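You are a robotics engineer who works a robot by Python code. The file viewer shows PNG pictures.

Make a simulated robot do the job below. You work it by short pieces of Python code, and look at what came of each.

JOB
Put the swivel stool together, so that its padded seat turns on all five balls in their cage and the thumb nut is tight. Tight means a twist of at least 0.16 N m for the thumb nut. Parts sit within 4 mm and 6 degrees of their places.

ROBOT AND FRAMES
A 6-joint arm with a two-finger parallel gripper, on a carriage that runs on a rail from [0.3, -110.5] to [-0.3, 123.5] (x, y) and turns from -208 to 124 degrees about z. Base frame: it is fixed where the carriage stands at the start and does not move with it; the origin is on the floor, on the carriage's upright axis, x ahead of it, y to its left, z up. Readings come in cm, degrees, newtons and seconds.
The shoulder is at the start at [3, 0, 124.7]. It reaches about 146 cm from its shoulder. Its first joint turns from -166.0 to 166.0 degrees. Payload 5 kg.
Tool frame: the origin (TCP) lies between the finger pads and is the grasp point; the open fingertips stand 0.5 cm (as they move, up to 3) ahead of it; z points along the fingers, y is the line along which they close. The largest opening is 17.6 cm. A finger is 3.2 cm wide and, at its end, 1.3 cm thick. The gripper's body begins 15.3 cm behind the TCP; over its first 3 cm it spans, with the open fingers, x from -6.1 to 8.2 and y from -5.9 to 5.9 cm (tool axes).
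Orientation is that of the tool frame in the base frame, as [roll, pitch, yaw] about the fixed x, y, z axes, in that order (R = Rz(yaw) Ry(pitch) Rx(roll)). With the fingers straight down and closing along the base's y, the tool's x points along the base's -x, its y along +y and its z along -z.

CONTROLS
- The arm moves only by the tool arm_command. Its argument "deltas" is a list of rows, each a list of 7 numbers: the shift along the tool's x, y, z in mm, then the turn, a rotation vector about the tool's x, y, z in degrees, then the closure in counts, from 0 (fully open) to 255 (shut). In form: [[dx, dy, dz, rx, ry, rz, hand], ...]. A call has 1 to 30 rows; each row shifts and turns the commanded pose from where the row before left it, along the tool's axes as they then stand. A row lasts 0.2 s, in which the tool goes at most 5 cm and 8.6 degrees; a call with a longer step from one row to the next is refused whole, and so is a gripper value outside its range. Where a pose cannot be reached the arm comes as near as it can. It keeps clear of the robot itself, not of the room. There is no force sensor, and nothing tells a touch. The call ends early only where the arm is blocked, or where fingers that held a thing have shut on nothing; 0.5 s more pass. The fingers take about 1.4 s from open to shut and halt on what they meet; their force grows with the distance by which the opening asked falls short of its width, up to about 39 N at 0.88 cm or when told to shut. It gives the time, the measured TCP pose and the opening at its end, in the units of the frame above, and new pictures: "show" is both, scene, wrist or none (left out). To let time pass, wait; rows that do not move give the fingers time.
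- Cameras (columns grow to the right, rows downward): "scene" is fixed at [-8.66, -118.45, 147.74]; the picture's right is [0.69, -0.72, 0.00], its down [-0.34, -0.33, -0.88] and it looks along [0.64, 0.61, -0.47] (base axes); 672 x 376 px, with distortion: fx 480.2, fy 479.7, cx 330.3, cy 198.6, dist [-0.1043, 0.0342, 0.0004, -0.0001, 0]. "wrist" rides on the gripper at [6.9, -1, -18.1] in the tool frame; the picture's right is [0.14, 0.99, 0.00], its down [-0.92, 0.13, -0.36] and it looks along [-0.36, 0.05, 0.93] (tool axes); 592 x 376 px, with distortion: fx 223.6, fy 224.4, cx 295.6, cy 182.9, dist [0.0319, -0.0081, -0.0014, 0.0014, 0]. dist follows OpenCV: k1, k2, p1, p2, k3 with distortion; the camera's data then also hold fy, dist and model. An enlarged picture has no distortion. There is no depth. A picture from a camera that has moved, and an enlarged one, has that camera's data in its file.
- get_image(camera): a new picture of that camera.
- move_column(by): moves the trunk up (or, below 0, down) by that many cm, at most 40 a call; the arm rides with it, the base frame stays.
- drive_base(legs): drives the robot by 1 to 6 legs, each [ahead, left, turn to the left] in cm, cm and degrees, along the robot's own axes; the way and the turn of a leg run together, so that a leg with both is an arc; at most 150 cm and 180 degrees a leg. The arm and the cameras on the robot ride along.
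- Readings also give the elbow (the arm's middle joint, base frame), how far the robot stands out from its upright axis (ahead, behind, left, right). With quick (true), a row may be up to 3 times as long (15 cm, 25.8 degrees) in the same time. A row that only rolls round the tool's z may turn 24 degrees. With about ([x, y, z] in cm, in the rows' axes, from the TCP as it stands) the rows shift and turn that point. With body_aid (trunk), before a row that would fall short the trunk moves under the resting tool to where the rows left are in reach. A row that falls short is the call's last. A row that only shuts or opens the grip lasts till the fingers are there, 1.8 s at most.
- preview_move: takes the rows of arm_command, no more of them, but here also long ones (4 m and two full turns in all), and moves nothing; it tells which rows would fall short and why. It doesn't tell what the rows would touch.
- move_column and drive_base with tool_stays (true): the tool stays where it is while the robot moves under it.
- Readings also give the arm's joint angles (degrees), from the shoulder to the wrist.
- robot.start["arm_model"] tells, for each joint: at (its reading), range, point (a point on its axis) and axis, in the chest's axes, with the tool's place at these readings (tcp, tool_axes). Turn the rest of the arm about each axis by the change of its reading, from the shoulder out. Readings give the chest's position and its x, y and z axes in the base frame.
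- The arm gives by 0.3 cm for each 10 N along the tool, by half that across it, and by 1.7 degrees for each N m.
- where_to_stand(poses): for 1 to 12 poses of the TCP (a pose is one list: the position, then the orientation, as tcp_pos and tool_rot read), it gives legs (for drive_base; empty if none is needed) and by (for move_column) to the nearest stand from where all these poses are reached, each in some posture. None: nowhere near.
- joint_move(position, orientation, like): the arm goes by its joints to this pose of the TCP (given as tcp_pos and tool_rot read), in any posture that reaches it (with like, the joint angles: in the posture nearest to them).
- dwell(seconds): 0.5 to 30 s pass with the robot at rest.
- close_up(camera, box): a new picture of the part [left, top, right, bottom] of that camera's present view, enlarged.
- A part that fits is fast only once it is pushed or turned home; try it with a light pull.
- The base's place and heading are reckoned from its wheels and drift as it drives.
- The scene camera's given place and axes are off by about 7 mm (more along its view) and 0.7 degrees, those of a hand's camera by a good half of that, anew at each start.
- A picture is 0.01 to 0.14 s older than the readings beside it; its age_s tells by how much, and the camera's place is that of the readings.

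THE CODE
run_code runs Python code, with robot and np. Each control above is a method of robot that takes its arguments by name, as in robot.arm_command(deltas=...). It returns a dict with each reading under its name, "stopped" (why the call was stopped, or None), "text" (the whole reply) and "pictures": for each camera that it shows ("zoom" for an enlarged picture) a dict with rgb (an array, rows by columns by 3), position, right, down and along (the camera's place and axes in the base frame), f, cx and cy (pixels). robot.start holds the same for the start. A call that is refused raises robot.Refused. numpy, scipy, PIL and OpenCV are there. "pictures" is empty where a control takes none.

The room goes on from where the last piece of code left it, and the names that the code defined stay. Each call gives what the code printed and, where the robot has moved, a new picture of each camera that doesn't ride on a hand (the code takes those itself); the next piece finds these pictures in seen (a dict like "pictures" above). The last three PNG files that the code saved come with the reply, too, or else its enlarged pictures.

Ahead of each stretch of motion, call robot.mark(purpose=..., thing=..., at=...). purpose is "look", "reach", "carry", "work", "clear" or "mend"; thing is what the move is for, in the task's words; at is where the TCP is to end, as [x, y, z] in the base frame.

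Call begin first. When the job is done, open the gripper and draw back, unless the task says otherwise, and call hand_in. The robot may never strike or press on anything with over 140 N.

Request:
begin()

```text
The code runs in /workdir/runs/start0.
clock: 0.0
tcp_pos: [9.08, -65.2, 109.79]
tool_rot: [-179.9, 0.0, 179.9]
finger_gap: 17.6
joint angles: [84.6, 28.8, 0.0, 116.9, 0.0, 34.3, -84.6]
elbow: [6.47, -35.19, 179.46]
trunk travel left (down, up): [-21.4, 13.6]
robot x, y, heading: [0.05, -0.35, -0.0]
stands out: [24.7, 24.7, 146.6, 133.5]
chest position: [-0.07, -0.1, 124.52]
chest axes: [[1.0, 0.0, 0.0], [0.0, 1.0, 0.0], [0.0, 0.0, 1.0]]
at 0 s; pictures: scene
```

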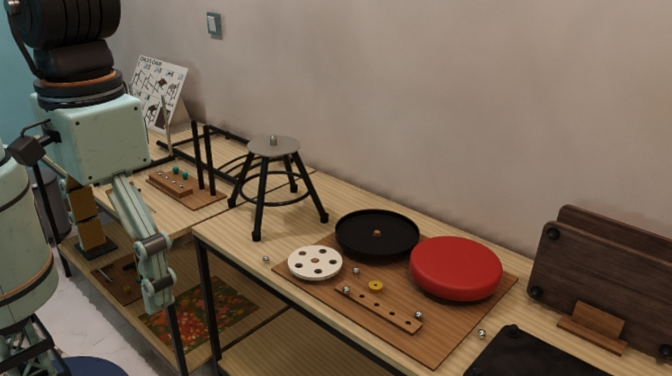

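```python
print(robot.start.keys())
print(robot.start['text'])
print(robot.start['arm_model'])
from PIL import Image
def save(p,name): Image.fromarray(p['rgb']).save(name)
r=robot.close_up(camera='scene',box=[230,190,530,376]); save(r['pictures']['zoom'],'a.png'); print(r['text']); print({k:v for k,v in r['pictures']['zoom'].items() if k!='rgb'}, r['pictures']['zoom']['rgb'].shape)
r=robot.close_up(camera='scene',box=[200,120,360,250]); save(r['pictures']['zoom'],'b.png')
r=robot.get_image(camera='wrist'); save(r['pictures']['wrist'],'c.png');print({k:v for k,v in r['pictures']['wrist'].items() if k!='rgb'})
```

```text
dict_keys(['stopped', 'text', 'clock', 'tcp_pos', 'tool_rot', 'finger_gap', 'joint angles', 'elbow', 'trunk travel left (down, up)', 'robot x, y, heading', 'stands out', 'chest position', 'chest axes', 'pictures', 'arm_model'])
clock: 0.0
tcp_pos: [9.08, -65.2, 109.79]
tool_rot: [-179.9, 0.0, 179.9]
finger_gap: 17.6
joint angles: [84.6, 28.8, 0.0, 116.9, 0.0, 34.3, -84.6]
elbow: [6.47, -35.19, 179.46]
trunk travel left (down, up): [-21.4, 13.6]
robot x, y, heading: [0.05, -0.35, -0.0]
stands out: [24.7, 24.7, 146.6, 133.5]
chest position: [-0.07, -0.1, 124.52]
chest axes: [[1.0, 0.0, 0.0], [0.0, 1.0, 0.0], [0.0, 0.0, 1.0]]
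{'at': [84.58, 28.78, 0.0, 116.88, -0.01, 34.34, -84.58], 'range': [[-164.0, 164.0], [-84.0, 118.0], [0.0, 0.0], [2.0, 147.0], [-164.0, 164.0], [-115.0, 115.0], [-172.0, 172.0]], 'point': [[3.0, 0.0, -17.8], [3.0, 0.0, 0.0], [3.89, -9.34, 17.08], [6.33, -35.06, 54.77], [7.48, -47.22, 44.88], [9.18, -65.18, 18.46], [9.18, -65.18, 11.46]], 'axis': [[0.0, 0.0, -1.0], [0.9955, 0.0944, 0.0], [0.0, 0.0, 0.0], [0.9955, 0.0944, 0.0], [0.0533, -0.5616, -0.8257], [0.9955, 0.0945, -0.0001], [-0.0001, 0.0, -1.0]], 'slides': [False, False, False, False, False, False, False], 'tcp': [9.18, -65.18, -14.84], 'tool_axes': [[-1.0, 0.0, 0.0001], [0.0, 1.0, 0.0], [-0.0001, 0.0, -1.0]]}
1.97 times; it has an f, cx and cy of its own
{'position': array([  -8.66, -118.45,  147.74]), 'right': array([ 0.6905, -0.7233,  0.    ]), 'down': array([-0.3419, -0.3264, -0.8812]), 'along': array([ 0.6374,  0.6085, -0.4727]), 'f': 945.0, 'cx': 233.7, 'cy': 17.1, 'age_s': 0.028} (378, 672, 3)
{'position': array([  2.3 , -66.06, 128.05]), 'right': array([-0.1384,  0.9904,  0.001 ]), 'down': array([0.9229, 0.1286, 0.363 ]), 'along': array([ 0.3595,  0.0512, -0.9317]), 'f': 223.6, 'cx': 295.6, 'cy': 182.9, 'fy': 224.4, 'dist': array([ 0.0319, -0.0081, -0.0014,  0.0014,  0.    ]), 'model': 'radial', 'age_s': 0.031}
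at 0 s; pictures: a.png, b.png, c.png
```

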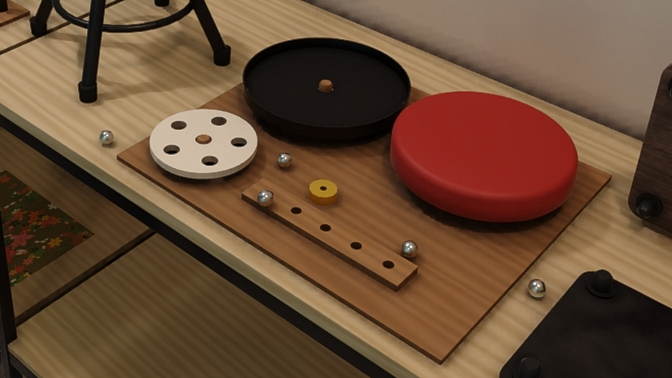

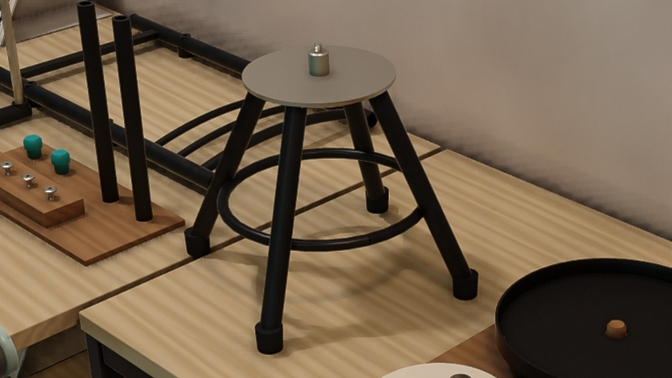

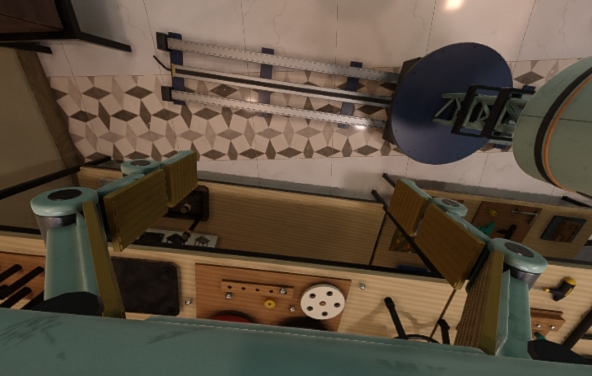

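```python
Z={}
def zoom(cam,box,name):
    r=robot.close_up(camera=cam,box=box); p=r['pictures']['zoom']; save(p,name+'.png'); Z[name]=p
    print(name,r['text'],p['f'],p['cx'],p['cy'],p['rgb'].shape); return p
zoom('scene',[235,125,315,170],'post')
zoom('scene',[255,235,367,298],'cage')
zoom('scene',[325,260,437,323],'nut')
```

```text
post 8.28 times; it has an f, cx and cy of its own 3976.8 796.9 614.5 (378, 672, 3)
cage 5.92 times; it has an f, cx and cy of its own 2844.6 451.2 -216.2 (378, 672, 3)
nut 5.86 times; it has an f, cx and cy of its own 2812.7 35.3 -360.7 (378, 672, 3)
at 0 s; pictures: post.png, cage.png, nut.png
```

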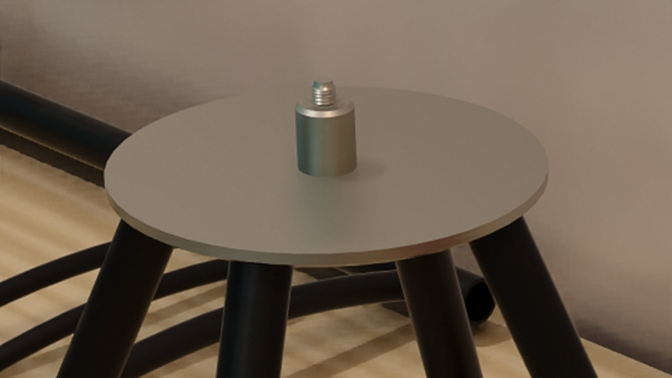

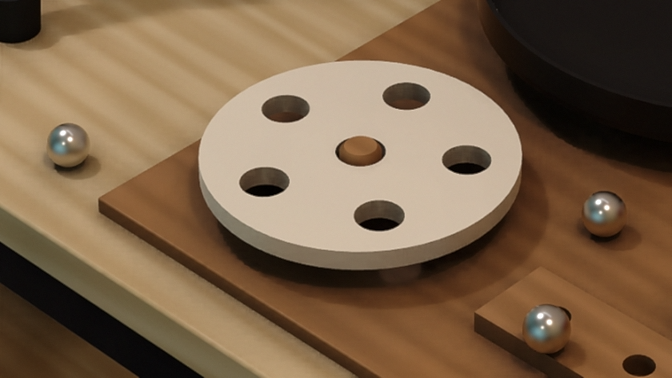

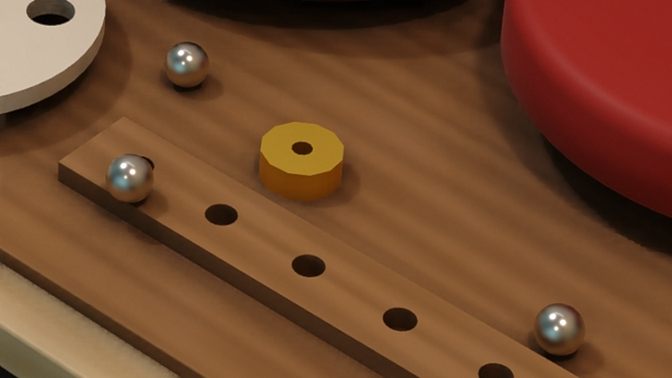

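```python
zoom('scene',[322,200,434,263],'pan')
zoom('scene',[398,230,528,310],'pad')
zoom('wrist',[175,240,385,345],'w0')
```

```text
pan 5.94 times; it has an f, cx and cy of its own 2852.6 50.5 -8.2 (378, 672, 3)
pad 4.58 times; it has an f, cx and cy of its own 2197.2 -282.2 -144.3 (378, 672, 3)
w0 2.84 times; it has an f, cx and cy of its own 635.0 340.1 -117.4 (380, 592, 3)
at 0 s; pictures: pan.png, pad.png, w0.png
```

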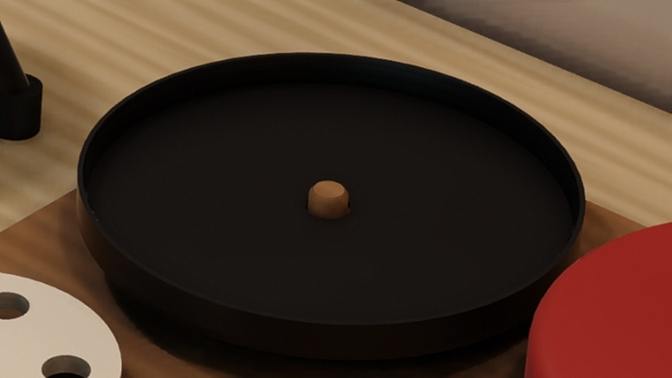

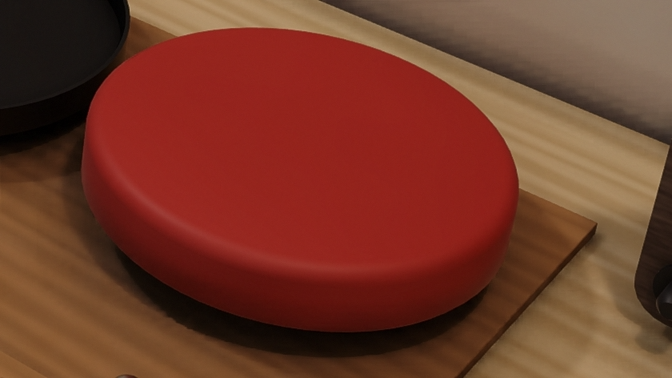

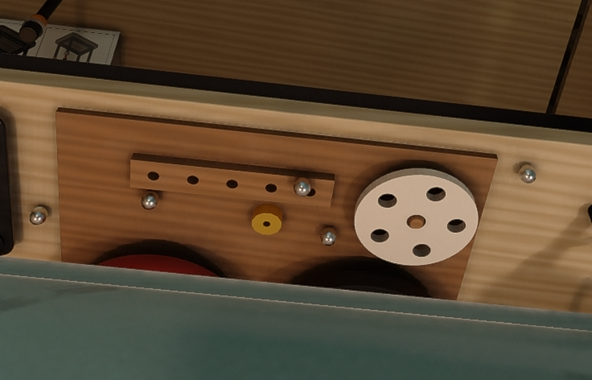

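```python
import cv2
from scipy.spatial.transform import Rotation as Rot
np.set_printoptions(precision=2,suppress=True)
def ray(p,u,v):
    if 'dist' in p and p.get('dist') is not None:
        K=np.array([[p['f'],0,p['cx']],[0,p.get('fy',p['f']),p['cy']],[0,0,1]])
        x,y=cv2.undistortPoints(np.array([[[u,v]]],float),K,np.array(p['dist'],float))[0,0]
    else:
        x,y=(u-p['cx'])/p['f'],(v-p['cy'])/p['f']
    d=np.array(p['along'])+x*np.array(p['right'])+y*np.array(p['down'])
    return np.array(p['position'],float),d/np.linalg.norm(d)
def tri(rays):
    A=np.zeros((3,3));b=np.zeros(3)
    for o,d in rays:
        M=np.eye(3)-np.outer(d,d);A+=M;b+=M@o
    x=np.linalg.solve(A,b)
    return x,[float(np.round(np.linalg.norm(np.cross(x-o,d)),2)) for o,d in rays]
def onz(p,u,v,z):
    o,d=ray(p,u,v);return o+d*(z-o[2])/d[2]
def proj(p,X):
    X=np.atleast_2d(X)-np.array(p['position'])
    x=X@np.array(p['right']);y=X@np.array(p['down']);z=X@np.array(p['along'])
    x=x/z;y=y/z
    if p.get('dist') is not None:
        k1,k2,p1,p2,k3=p['dist'];r2=x*x+y*y;s=1+k1*r2+k2*r2**2+k3*r2**3
        x,y=x*s+2*p1*x*y+p2*(r2+2*x*x),y*s+p1*(r2+2*y*y)+2*p2*x*y
    return np.stack([p['cx']+p['f']*x,p['cy']+p.get('fy',p['f'])*y],-1)
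zoom('scene',[230,190,530,376],'all')
for n,a,b in [('ball1',('cage',68,145),(527,173)),('ball2',('cage',604,214),(328,237)),('ball3',('cage',546,328),(302,187)),('ball4',('nut',559,329),(150,201)),('ball5',('all',537,288),(38,215)),('cagepeg',('cage',360,144),(416,222)),('nut',('nut',302,148),(266.5,224)),('boardcorner',('cage',99,200),(497,157)),('boardcorner2',('all',443,359),(57,112)),('hole',('nut',221,214),(271,188)),('hole',('nut',400,319),(193,180))]:
    print(n,*tri([ray(Z[a[0]],a[1],a[2]),ray(Z['w0'],*b)]))
zoom('wrist',[340,260,480,350],'w1')
zoom('scene',[90,40,230,140],'sheet')
zoom('scene',[60,150,260,330],'hand')
```

```text
all 1.97 times; it has an f, cx and cy of its own 945.0 233.7 17.1 (378, 672, 3)
ball1 [ 50.34 -40.06  78.64] [0.16, 0.16]
ball2 [ 62.55 -58.9   78.21] [0.18, 0.18]
ball3 [ 54.96 -62.58  78.98] [0.13, 0.13]
ball4 [ 60.86 -78.29  77.37] [0.13, 0.13]
ball5 [ 65.97 -90.69  76.31] [0.22, 0.22]
cagepeg [ 57.05 -50.47  80.18] [0.31, 0.31]
nut [ 61.63 -65.66  78.16] [0.19, 0.19]
boardcorner [ 49.22 -43.32  78.1 ] [0.17, 0.17]
boardcorner2 [ 51.7  -88.51  75.83] [0.15, 0.15]
hole [ 56.74 -65.69  77.89] [0.16, 0.16]
hole [ 57.15 -73.89  77.51] [0.14, 0.14]
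w1 4.27 times; it has an f, cx and cy of its own 955.5 -182.5 -322.6 (380, 592, 3)
sheet 3.57 times; it has an f, cx and cy of its own 1716.5 961.5 588.5 (378, 672, 3)
hand 2.02 times; it has an f, cx and cy of its own 969.7 690.7 101.7 (378, 672, 3)
at 0 s; pictures: w1.png, sheet.png, hand.png
```

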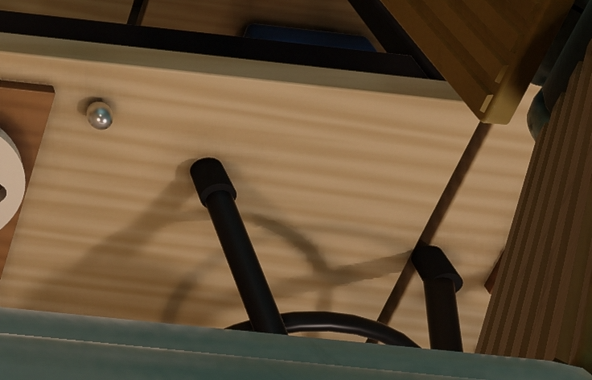

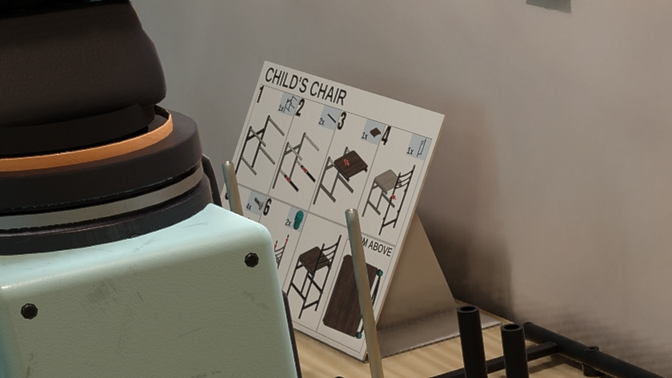

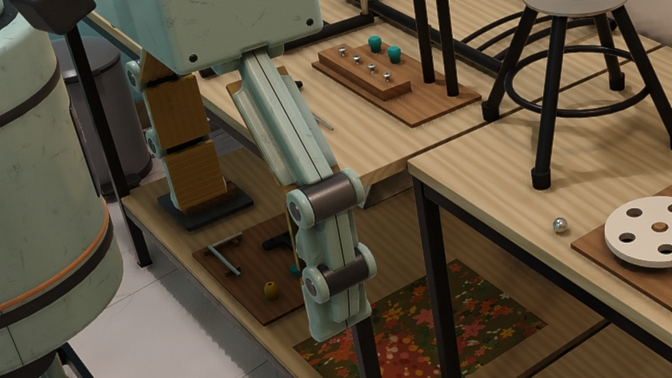

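```python
def RPY(r): return Rot.from_euler('xyz',r,degrees=True)
S={'r':robot.start,'hand':0}
def upd(r):
    S['r']=r; return r
def cur(): return np.array(S['r']['tcp_pos'],float),RPY(S['r']['tool_rot'])
def DOWN(yaw=0): return Rot.from_euler('z',yaw,degrees=True)*RPY([180,0,180])
def rows_from(poses,hands,start=None):
    p,R=start if start is not None else cur(); rows=[]
    for (q,Q),h in zip(poses,hands):
        d=R.inv().apply(np.array(q)-p)*10; rv=(R.inv()*Q).as_rotvec(degrees=True)
        rows.append([*map(float,d),*map(float,rv),int(round(h))]); p,R=np.array(q,float),Q
    return rows
from scipy.spatial.transform import Slerp
def plan(wps,v=4.0,w=7.5,hand=None,blend=3.0,start=None,hspan=(0,1)):
    p0,R0=start if start is not None else cur()
    P=[p0];Rs=[R0]
    for q,Q in wps: P.append(np.array(q,float)); Rs.append(Q if Q is not None else Rs[-1])
    T=[0]
    for i in range(1,len(P)):
        T.append(T[-1]+max(np.linalg.norm(P[i]-P[i-1])/v,np.degrees((Rs[i-1].inv()*Rs[i]).magnitude())/w,1e-3))
    T=np.array(T);P=np.array(P);sl=Slerp(T,Rot.concatenate(Rs))
    def pos(t):
        for i in range(1,len(T)-1):
            b=min(blend/v,(T[i]-T[i-1])/2,(T[i+1]-T[i])/2)
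            if b>0 and abs(t-T[i])<b:
                s=(t-T[i]+b)/(2*b);A=lin(T[i]-b);B=lin(T[i]+b)
                return (1-s)**2*A+2*s*(1-s)*P[i]+s*s*B
        return lin(t)
    def lin(t): return np.array([np.interp(t,T,P[:,k]) for k in range(3)])
    n=int(np.ceil(T[-1]+(1 if T[-1]>1 else 0)))
    wt=np.ones(n)
    if n>2: wt[0]=wt[-1]=0.5
    ts=np.minimum(np.cumsum(wt)/wt.sum()*T[-1],T[-1])
    h0=S['hand'];h1=h0 if hand is None else hand
    hs=[h0+(h1-h0)*np.clip((t/T[-1]-hspan[0])/(hspan[1]-hspan[0]),0,1) for t in ts]
    return rows_from([(pos(t),sl(t)) for t in ts],hs,(p0,R0))
def send(rows,**k):
    for i in range(0,len(rows),30):
        r=upd(robot.arm_command(deltas=rows[i:i+30],**k)); S['hand']=rows[i:i+30][-1][6]
        if r['stopped']: print('STOPPED',r['stopped'],r['text']); break
    print('t',r['clock'],'tcp',r['tcp_pos'],r['tool_rot'],'gap',r['finger_gap'],'q',r['joint angles'])
    return r
def go(wps,**k): return send(plan(wps,**k))
def snap(cam,name,box=None):
    if box is None: p=robot.get_image(camera=cam)['pictures'][cam]
    else: p=robot.close_up(camera=cam,box=[float(b) for b in box])['pictures']['zoom']
    p['cam']=cam;p['tcp'],p['R']=cur();Z[name]=p;save(p,name+'.png');return p
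for n in Z: Z[n]['cam']='wrist' if n in('w0','w1') else 'scene'; Z[n]['tcp'],Z[n]['R']=cur()
snap('wrist','s0_a',[270,265,370,329]);snap('wrist','s0_b',[180,255,280,319])
print(robot.where_to_stand(poses=[[66,-91,78,180,0,180],[66,-22,115,180,0,180],[50,-40,78,180,0,180]])['text'])
robot.mark(purpose='reach',thing='ball cage',at=[48,-54,110])
go([([48,-54,110],DOWN())])
snap('wrist','s1');
```

```text
legs: [[0.08, -29.75, 0.0]]
by: 0.0
t 2.9 tcp [48.11, -53.76, 110.14] [-179.8, -0.4, -179.9] gap 17.6 q [49.8, 31.5, 0.0, 110.5, -0.7, 38.1, -49.3]
at 3 s; pictures: scene, s0_a.png, s0_b.png, s1.png
```

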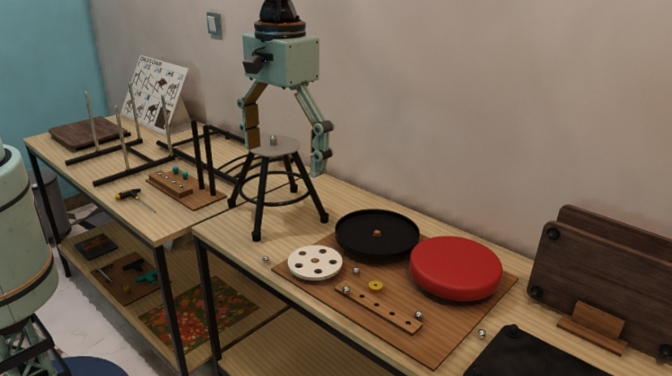

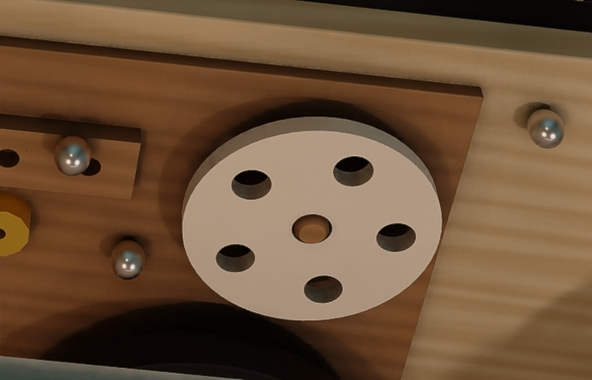

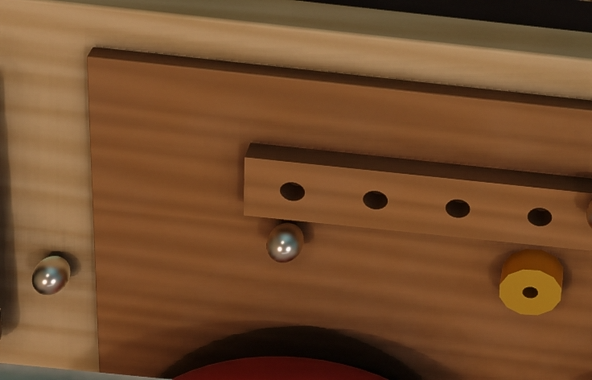

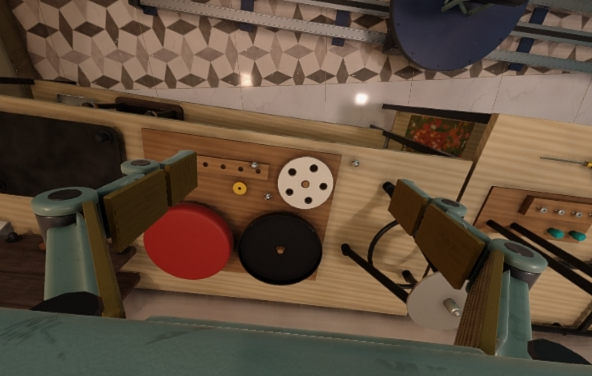

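```python
snap('wrist','s1_a',[262,148,366,215]);snap('wrist','s1_b',[135,120,285,216]);snap('wrist','s1_c',[135,180,335,308]);
```

```text
at 3 s; pictures: s1_a.png, s1_b.png, s1_c.png
```

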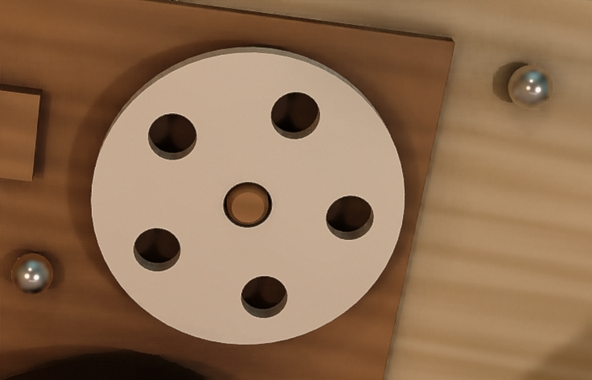

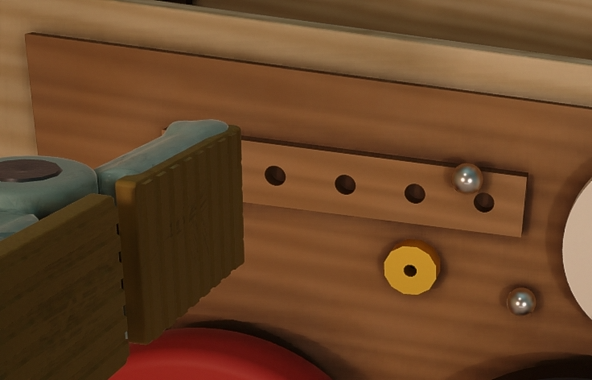

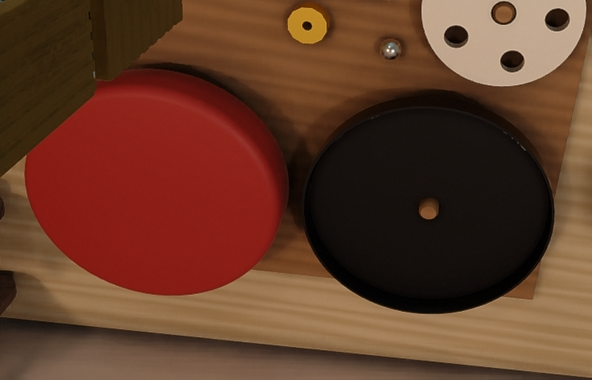

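```python
snap('wrist','s1_d',[390,268,490,332]);snap('wrist','s1_e',[222,208,342,288]);snap('scene','s1_f',[200,80,380,185]);
```

```text
at 3 s; pictures: s1_d.png, s1_e.png, s1_f.png
```

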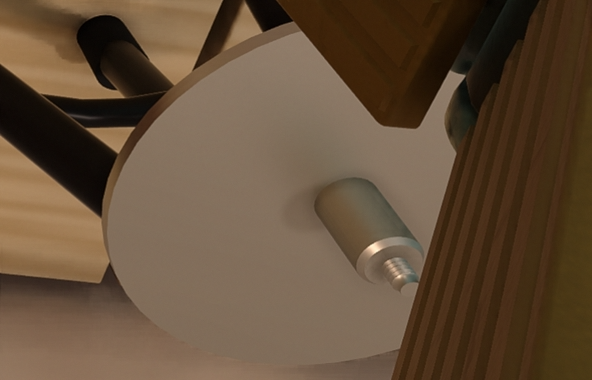

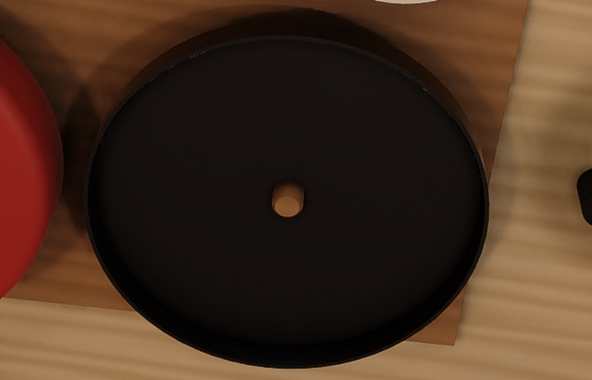

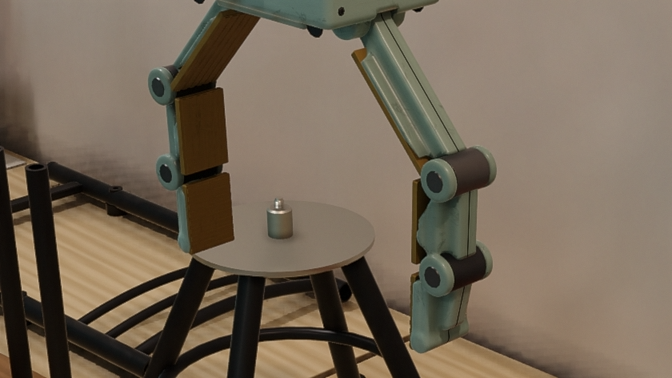

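```python
np.set_printoptions(precision=3,suppress=True)
def camR(p): return np.array([p['right'],p['down'],p['along']]).T
for n in ['w0','s0_a','s1','s1_a']:
    p=Z[n];print(n,p['position'],p['R'].inv().apply(p['position']-p['tcp']),(p['R'].inv()*Rot.from_matrix(camR(p))).as_rotvec(degrees=True))
print(S['r']['text'])
AM=robot.start['arm_model']
def fk(q):
    p=np.array(AM['tcp']);R=Rot.from_matrix(np.array(AM['tool_axes']).T)
    for i in range(6,-1,-1):
        a=np.array(AM['axis'][i]);
        if np.linalg.norm(a)==0: continue
        Q=Rot.from_rotvec(a/np.linalg.norm(a)*np.radians(q[i]-AM['at'][i]));c=np.array(AM['point'][i])
        p=c+Q.apply(p-c);R=Q*R
    return p,R
for r in (robot.start,S['r']):
    p,R=fk(r['joint angles']);print(p,R.as_euler('xyz',degrees=True),r['tcp_pos'],r['tool_rot'],r['chest position'])
```

```text
w0 [  2.3  -66.06 128.05] [  6.778  -0.904 -18.258] [-17.638 -15.094  80.959]
s0_a [  2.3  -66.06 128.05] [  6.778  -0.904 -18.258] [-17.638 -15.094  80.959]
s1 [ 41.27 -54.69 128.21] [  6.968  -0.981 -18.018] [-17.6   -15.263  81.202]
s1_a [ 41.27 -54.69 128.21] [  6.968  -0.981 -18.018] [-17.6   -15.263  81.202]
clock: 2.9
tcp_pos: [48.11, -53.76, 110.14]
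tool_rot: [-179.8, -0.4, -179.9]
finger_gap: 17.6
joint angles: [49.8, 31.5, 0.0, 110.5, -0.7, 38.1, -49.3]
elbow: [27.59, -28.94, 177.52]
joints allow a turn about the tool's z of: [220.0, -120.0]
trunk travel left (down, up): [-21.4, 13.6]
robot x, y, heading: [0.05, -0.35, -0.0]
stands out: [55.4, 24.7, 146.6, 133.5]
chest position: [-0.08, -0.1, 124.52]
chest axes: [[1.0, -0.0001, 0.0001], [0.0001, 1.0, 0.0], [-0.0001, 0.0, 1.0]]
[  9.16  -65.176 -14.873] [179.999  -0.    179.992] [9.08, -65.2, 109.79] [-179.9, 0.0, 179.9] [-0.07, -0.1, 124.52]
[ 48.139 -53.807 -14.567] [-179.797   -0.394 -179.958] [48.11, -53.76, 110.14] [-179.8, -0.4, -179.9] [-0.08, -0.1, 124.52]
at 3 s; pictures: none, as the robot has not moved
```

```python
from scipy.optimize import least_squares
from scipy.ndimage import map_coordinates, gaussian_filter
OBS=[]
def ob(img,**k):
    for n,uv in k.items(): OBS.append((img,n,np.array(uv,float)))
ob('cage',hC=(285.5,108.5),hD=(406.5,95.5),hE=(466.5,160),hA=(379,215.5),hB=(264.5,182),h0=(360.5,151),bc1=(99,200),ball1=(68,145),ball2=(604,214),ball3=(546,328),rc1=(541,267),rc2=(474,313))
ob('nut',nut=(302,148),r2=(221,214),r3=(308.5,265.5),r4=(400,319),ball4=(559,329))
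ob('all',r5=(388,264.5),ball5=(537,288),bc2=(443,359))
ob('s0_a',hA=(251.5,184.5),hB=(353,171.5),hC=(396,237.5),hD=(323,289),hE=(235.5,258),h0=(312,229),bc1=(483,97),ball1=(546,129),ball2=(128,260),ball3=(73,156))
ob('s0_b',bc2=(88,57),r5=(292,191),r4=(375,200),r3=(457.5,208.5),r2=(539.5,217),ball4=(285,242),ball5=(51,274),nut=(530,292.5))
ob('s1_a',hA=(172,136.5),hB=(295.5,115.5),hC=(349.5,217.5),hD=(264,297),hE=(157,249.5),h0=(247.5,205),bc1=(454,42),ball1=(530,86),ball2=(32,273),rc1=(32,181),rc2=(41,93))
ob('s1_b',r4=(275,175.5),r3=(345,184.5),r2=(414.5,193.5),nut=(410,270.5),ball3=(467.5,178),bc2=(25,34))
ob('s1_d',sh=(391,265));ob('post',sh=(325,104));ob('s1_e',peg=(287.5,205));ob('pan',peg=(328,187.5))
LEVEL=[['hA','hB','hC','hD','hE','h0'],['bc1','bc2'],['r2','r3','r4','r5','rc1','rc2'],['ball1','ball5'],['ball2','ball4']]
def stop_of(n): return n.split('_')[0]
CAL={'scene':np.zeros(6),'mount':np.zeros(6)};PT={}
def corr(p,n,C=None):
    C=CAL if C is None else C
    R=camR(p);o=np.array(p['position'],float)
    if p['cam']=='scene':
        c=C['scene'];o=o+c[:3];R=Rot.from_rotvec(np.radians(c[3:])).as_matrix()@R
    else:
        m=C['mount'];o=o+R@m[:3];R=R@Rot.from_rotvec(np.radians(m[3:])).as_matrix()
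        c=C.get(stop_of(n))
        if c is not None: o=o+c[:3];R=Rot.from_rotvec(np.radians(c[3:])).as_matrix()@R
    q={k:v for k,v in p.items()};q.update(position=o,right=R[:,0],down=R[:,1],along=R[:,2]);return q
def cam(n): return corr(Z[n],n)
def BA(verbose=True):
    names=sorted({n for _,n,_ in OBS});stops=sorted({stop_of(i) for i,_,_ in OBS if Z[i]['cam']=='wrist'})
    keys=['scene','mount']+stops
    for n in names:
        if n not in PT: PT[n]=tri([ray(cam(i),*uv) for i,m,uv in OBS if m==n])[0]
    x0=np.concatenate([CAL.get(k,np.zeros(6)) for k in keys]+[PT[n] for n in names])
    imgs=sorted({i for i,_,_ in OBS})
    def un(x): return {k:x[6*i:6*i+6] for i,k in enumerate(keys)},{n:x[6*len(keys)+3*i:6*len(keys)+3*i+3] for i,n in enumerate(names)}
    def res(x):
        C,P=un(x);cs={i:corr(Z[i],i,C) for i in imgs}
        r=[(proj(cs[i],P[n])[0]-uv)/0.8 for i,n,uv in OBS]
        r.append(C['scene']/np.array([.7,.7,.7,.6,.6,.6]));r.append(C['mount']/np.array([.35,.35,.35,.35,.35,.35]))
        for s in stops: r.append(C[s]/np.array([.1,.1,.1,.15,.15,.15]))
        for L in LEVEL:
            z=np.array([P[n][2] for n in L if n in P]);r.append((z-z.mean())/0.02)
        return np.concatenate(r)
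    s=least_squares(res,x0,loss='soft_l1');C,P=un(s.x);CAL.update(C);PT.update(P)
    r=res(s.x)
    if verbose:
        for k in keys: print(k,C[k])
        sd=np.sqrt(np.diag(np.linalg.inv(s.jac.T@s.jac)));_,SP=un(sd)
        for n in names: print(n,P[n],SP[n])
        print('rms',np.sqrt(np.mean(r[:2*len(OBS)]**2))*.8,[(i,n,np.round(r[2*k:2*k+2]*.8,1)) for k,(i,n,_) in enumerate(OBS) if np.abs(r[2*k:2*k+2]).max()>2])
BA()
```

```text
scene [ 0.237 -0.054 -0.049 -0.631 -0.106 -0.773]
mount [ 0.021 -0.046 -0.031 -0.332 -0.128  0.001]
s0 [ 0.    -0.016  0.003 -0.066 -0.036 -0.059]
s1 [-0.005  0.017 -0.002  0.049 -0.012  0.049]
ball1 [ 54.703 -38.038  74.67 ] [0.476 0.42  0.452]
ball2 [ 66.279 -58.693  75.422] [0.495 0.398 0.449]
ball3 [ 58.094 -62.6    76.46 ] [0.46  0.378 0.435]
ball4 [ 63.516 -79.124  75.421] [0.489 0.381 0.449]
ball5 [ 68.527 -91.89   74.666] [0.548 0.402 0.453]
bc1 [ 53.294 -41.681  74.383] [0.467 0.408 0.443]
bc2 [ 53.482 -89.61   74.384] [0.469 0.377 0.443]
h0 [ 61.09  -49.601  76.785] [0.476 0.401 0.439]
hA [ 58.436 -53.262  76.786] [0.463 0.389 0.439]
hB [ 56.8   -48.231  76.785] [0.461 0.395 0.439]
hC [ 61.061 -45.107  76.787] [0.481 0.41  0.44 ]
hD [ 65.361 -48.202  76.785] [0.497 0.412 0.44 ]
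hE [ 63.723 -53.24   76.782] [0.485 0.399 0.44 ]
nut [ 64.928 -65.905  75.77 ] [0.486 0.388 0.445]
peg [ 80.978 -53.532  77.931] [0.561 0.443 0.469]
r2 [ 59.838 -65.916  75.461] [0.467 0.379 0.438]
r3 [ 59.846 -70.229  75.457] [0.468 0.376 0.438]
r4 [ 59.858 -74.533  75.456] [0.469 0.375 0.438]
r5 [ 59.832 -78.843  75.458] [0.475 0.376 0.439]
rc1 [ 61.8   -59.123  75.451] [0.477 0.389 0.439]
rc2 [ 57.737 -59.123  75.454] [0.461 0.382 0.438]
sh [ 73.576 -21.151  98.416] [0.639 0.652 0.485]
rms 0.27910261737645053 []
at 3 s; pictures: none, as the robot has not moved
```

```python
def circ(c,r,ang=None,n=(0,0,1)):
    a=np.radians(np.arange(0,360,3) if ang is None else ang);n=np.array(n,float);n/=np.linalg.norm(n)
    e1=np.array([1.,0,0])-n*n[0];e1/=np.linalg.norm(e1);e2=np.cross(n,e1)
    return np.array(c)+r*(np.outer(np.cos(a),e1)+np.outer(np.sin(a),e2))
def draw(p,curves,name,scale=2,gain=1.0,crop=None,gamma=1.0):
    im=np.clip(((p['rgb']/255.)**gamma)*255*gain,0,255).astype(np.uint8);im=cv2.resize(im,None,fx=scale,fy=scale,interpolation=cv2.INTER_CUBIC)
    cols=[(0,255,0),(0,255,255),(255,255,0),(255,0,255),(80,140,255),(255,255,255)]
    for k,X in enumerate(curves):
        for u,v in (proj(p,X)+.5)*scale-.5:
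            if abs(u)<1e4 and abs(v)<1e4: cv2.circle(im,(int(round(u)),int(round(v))),1,cols[k%6],-1)
    if crop is not None: im=im[crop[1]*scale:crop[3]*scale,crop[0]*scale:crop[2]*scale]
    if name: Image.fromarray(im).save(name)
    return im
def fitcirc(obs,c0,r0,fix=None):
    def res(x):
        out=[]
        for p,pts in obs:
            C=proj(p,circ(x[:3],x[3],np.arange(0,360.1,1.)))
            for q in np.array(pts,float):
                i=min(np.argmin(np.linalg.norm(C-q,axis=1)),len(C)-2);t=C[i+1]-C[i];t/=np.linalg.norm(t);d=q-C[i];out.append(t[0]*d[1]-t[1]*d[0])
        for k,v in (fix or {}).items(): out.append((x[k]-v)*1000)
        return np.array(out)
    s=least_squares(res,[*c0,r0],loss='soft_l1',f_scale=0.7,diff_step=1e-6);return s.x,float(np.sqrt(np.mean(s.fun**2)))
print('cage',fitcirc([(cam('cage'),[(199,158),(360,60),(522,152),(360,252)]),(cam('s1_a'),[(92,205),(248,52),(405,195),(248,344)])],PT['h0'],7))
print('h0',fitcirc([(cam('cage'),[(335.5,151),(385.5,151)]),(cam('s1_a'),[(223,205),(272,205),(247.5,182),(247.5,228)])],PT['h0'],1,{2:PT['h0'][2]}))
print('plate',fitcirc([(cam('post'),[(104,168),(548,160),(330,254),(330,86.5)]),(cam('s1_d'),[(108,225),(290,366),(200,82),(150,314)])],PT['sh']-[0,0,2.5],7))
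print('pan',fitcirc([(cam('pan'),[(77.5,175),(585,205),(315,52),(350,325)]),(cam('s1_e'),[(85,205),(489,210),(290,368),(288,35)])],PT['peg'],11))
print('pad',fitcirc([(cam('pad'),[(83,150),(519,195)]),(cam('s1_c'),[(25,175),(288,195),(170,295)])],[80,-77,78],11,{2:78}))
draw(cam('pan'),[],'a.png',gamma=0.5);draw(cam('pad'),[],'b.png',gamma=0.5);draw(cam('s1_e'),[],'c.png',gamma=0.5);
```

```text
cage (array([ 61.093, -49.586,  76.766,   6.804]), 0.3310878178893715)
h0 (array([ 61.098, -49.602,  76.785,   1.064]), 0.29431731138220846)
plate (array([ 73.538, -21.108,  96.154,   7.54 ]), 1.5244067967747899)
pan (array([ 81.14 , -53.49 ,  78.367,  11.478]), 0.3983981430203379)
pad (array([ 81.535, -77.58 ,  78.   ,  11.253]), 6.229014089536613)
at 3 s; pictures: a.png, b.png, c.png
```

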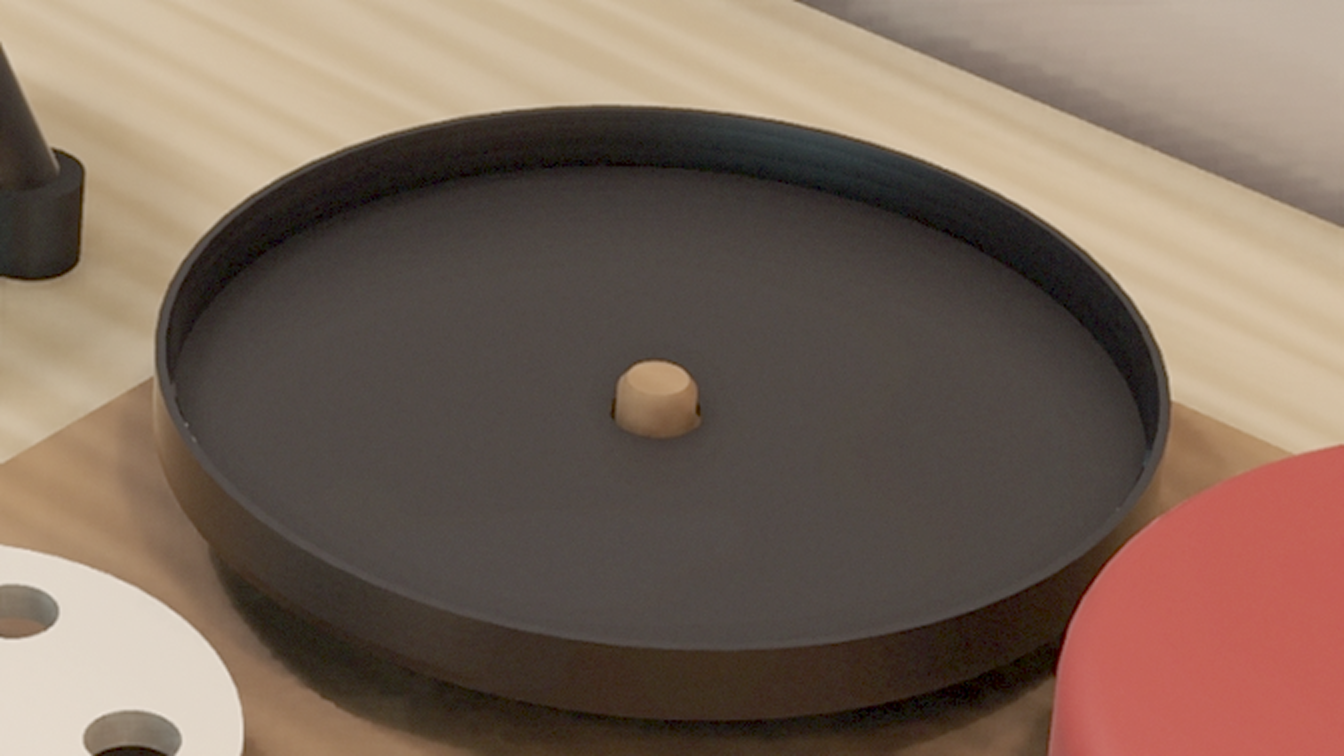

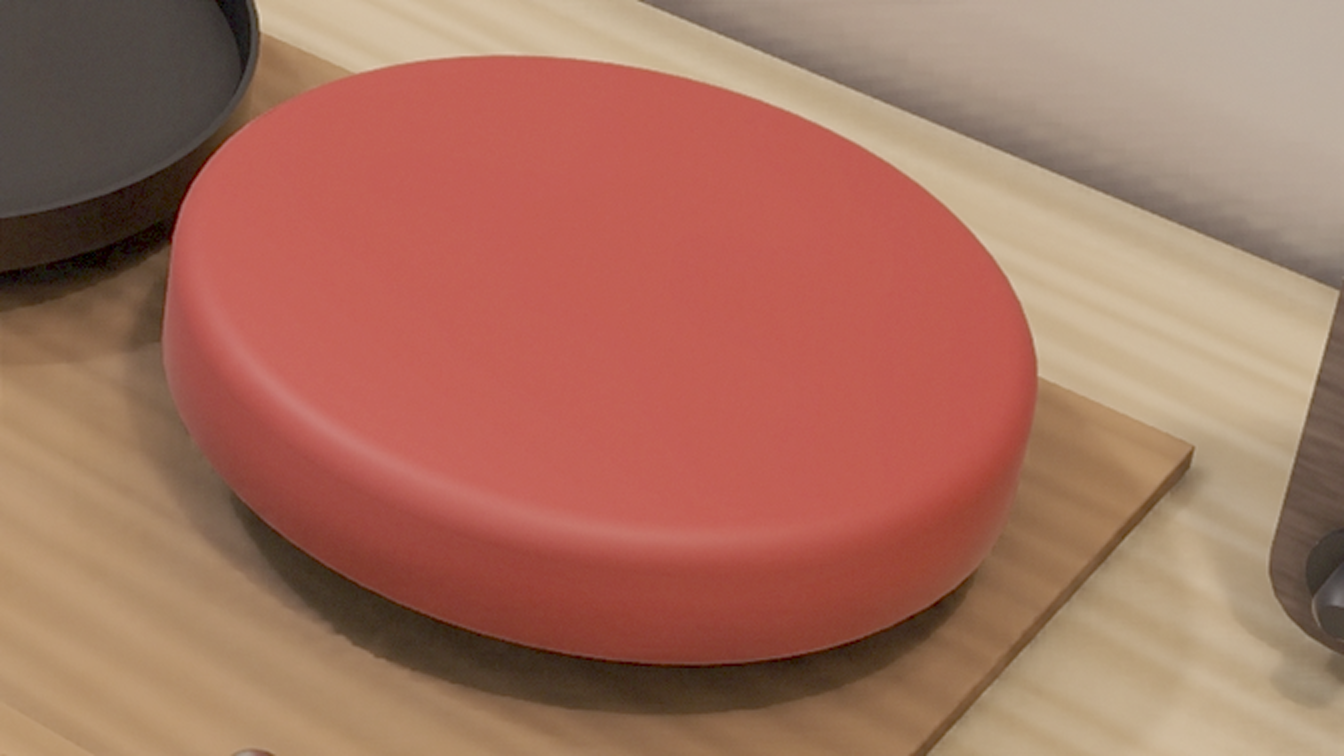

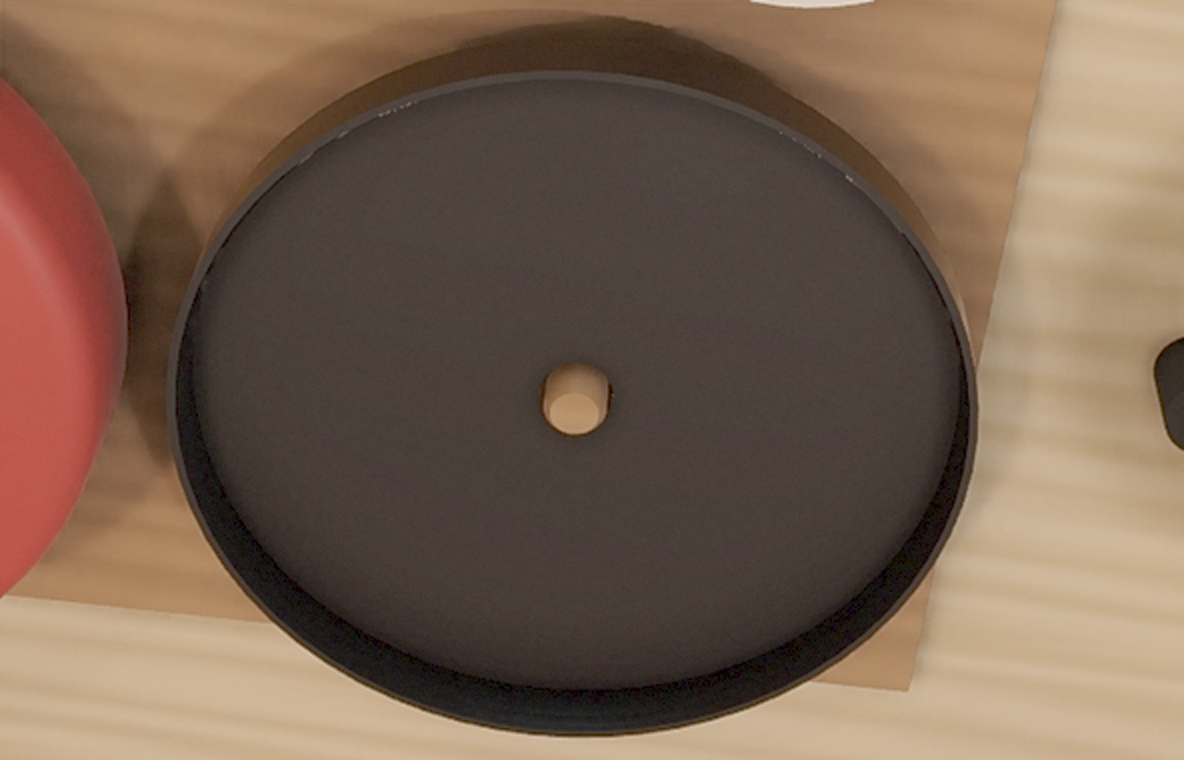

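```python
def redmask(p):
    im=p['rgb'].astype(float);return ((im[...,0]>2.9*im[...,1])&(im[...,0]>35)).astype(np.uint8)
def contour(m):
    cs,_=cv2.findContours(m,cv2.RETR_EXTERNAL,cv2.CHAIN_APPROX_NONE);return max(cs,key=cv2.contourArea)[:,0].astype(float)
def padpts(x):
    cx,cy,z0,z1,r,rt,rb=x;out=[]
    for a in np.radians(np.linspace(0,90,7)):
        out.append(circ([cx,cy,z1-rt+rt*np.sin(a)],r-rt+rt*np.cos(a)));out.append(circ([cx,cy,z0+rb-rb*np.sin(a)],r-rb+rb*np.cos(a)))
    return np.concatenate(out)
from scipy.spatial import ConvexHull
def hulldist(uv,pts):
    E=ConvexHull(uv).equations;return (pts@E[:,:2].T+E[:,2]).max(1)
c1=contour(redmask(Z['pad']))[::6];c2=contour(redmask(Z['s1_c']))[::4];c2=c2[~((c2[:,0]<140)&(c2[:,1]<160))]
c3=contour(redmask(Z['s0_b']))[::4];c3=c3[c3[:,1]<376]
def res(x): return np.concatenate([hulldist(proj(cam(n),padpts(x)),c)+0.5 for n,c in [('pad',c1),('s1_c',c2),('s0_b',c3)]]+[[(x[5]-1)*2,(x[6]-.5)*2]])
s=least_squares(res,[81.5,-77.5,76.4,80,11.1,1,.5],loss='soft_l1');print(s.x,np.sqrt(np.mean(s.fun**2)));PAD=s.x
print('pan floor',fitcirc([(cam('pan'),[(310,83),(150,115),(500,134)]),(cam('s1_e'),[(288,344.5),(97,205),(478,210)])],[81.1,-53.5,76.8],11.2))
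print('pan bottom',fitcirc([(cam('pan'),[(360,359.5)]),(cam('s1_e'),[(170,50)])],[81.1,-53.5,76.4],11.48,{0:81.1,1:-53.5,3:11.48}))
print('cage bottom',fitcirc([(cam('cage'),[(360,270)]),(cam('s0_a'),[(315,117)])],[61.09,-49.59,75.8],6.8,{0:61.09,1:-49.59,3:6.8}))
c=PT['sh']
draw(cam('post'),[circ(c,.82),circ(c-[0,0,.2],1.0),circ([c[0],c[1],96.15],1.0),circ([c[0],c[1],96.15],7.5),circ(c+[0,0,.8],.3),circ([c[0],c[1],95.75],7.5)],'a.png')
for n,uv in [('ball1',((46.5,145),(90,145))),('ball2',((582,214),(626.5,214))),('ball3',((522,328),(571.5,328)))]:
    o,d1=ray(cam('cage'),*uv[0]);o,d2=ray(cam('cage'),*uv[1]);print(n,np.arccos(d1@d2)*np.linalg.norm(PT[n]-o))
print(fitcirc([(cam('s1_a'),[(326,217.5),(373,217.5),(349.5,195),(349.5,240)])],PT['hC'],1,{2:76.785}))
print('nut',fitcirc([(cam('s1_b'),[(384,270),(436,270),(410,246),(410,295)])],PT['nut'],1.7,{2:75.77}))
print('table edge',onz(cam('s1_b'),300,25,73.65),'wall',onz(cam('s1_c'),300,350,73.65),'board',onz(cam('s1_e'),455,346,74.38))
```

```text
[ 81.08  -77.554  76.199  80.206  10.904   0.265   1.108] 0.8430244898064823
pan floor (array([ 80.899, -53.591,  76.964,  11.16 ]), 1.3997734074451886)
pan bottom (array([ 81.1  , -53.5  ,  76.601,  11.48 ]), 0.47793614333024637)
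cage bottom (array([ 61.09, -49.59,  75.87,   6.8 ]), 0.19727637628923855)
ball1 1.8729080402142422
ball2 1.8495789166785792
ball3 1.9181449601515193
(array([ 61.072, -45.113,  76.785,   1.041]), 0.3548237171013649)
nut (array([ 64.969, -65.901,  75.77 ,   1.682]), 0.27158068530882834)
table edge [ 50.806 -73.646  73.65 ] wall [104.623 -65.314  73.65 ] board [ 93.319 -41.413  74.38 ]
at 3 s; pictures: a.png
```

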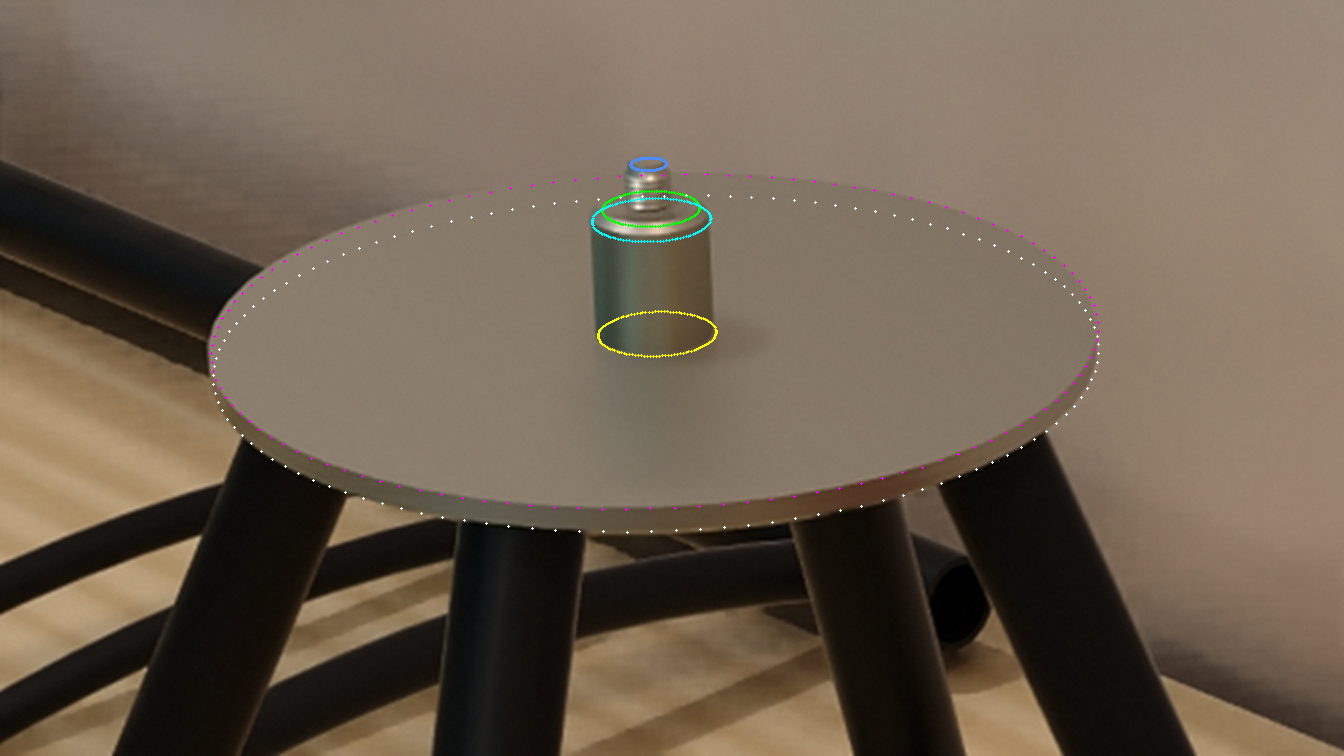

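```python
snap('wrist','s1_L',[130,145,230,209]);snap('wrist','s1_R',[365,172,465,236]);snap('scene','s1_g',[238,118,350,181]);
def tipbox(g,zt,L=4.0,w=1.6):
    out=[]
    for s in (-1,1):
        out+= [[x,s*g/2,zt] for x in np.linspace(-w,w,9)]+[[x,s*g/2,z] for x in(-w,w) for z in np.linspace(zt-L,zt,9)]
    return np.array(out)
for n,f in [('s1_L','a'),('s1_R','b'),('s1_g','c')]:
    draw(cam(n),[Z[n]['tcp']+Z[n]['R'].apply(tipbox(17.6,.5))],f+'.png',gamma=.6)
```

```text
at 3 s; pictures: a.png, b.png, c.png
```

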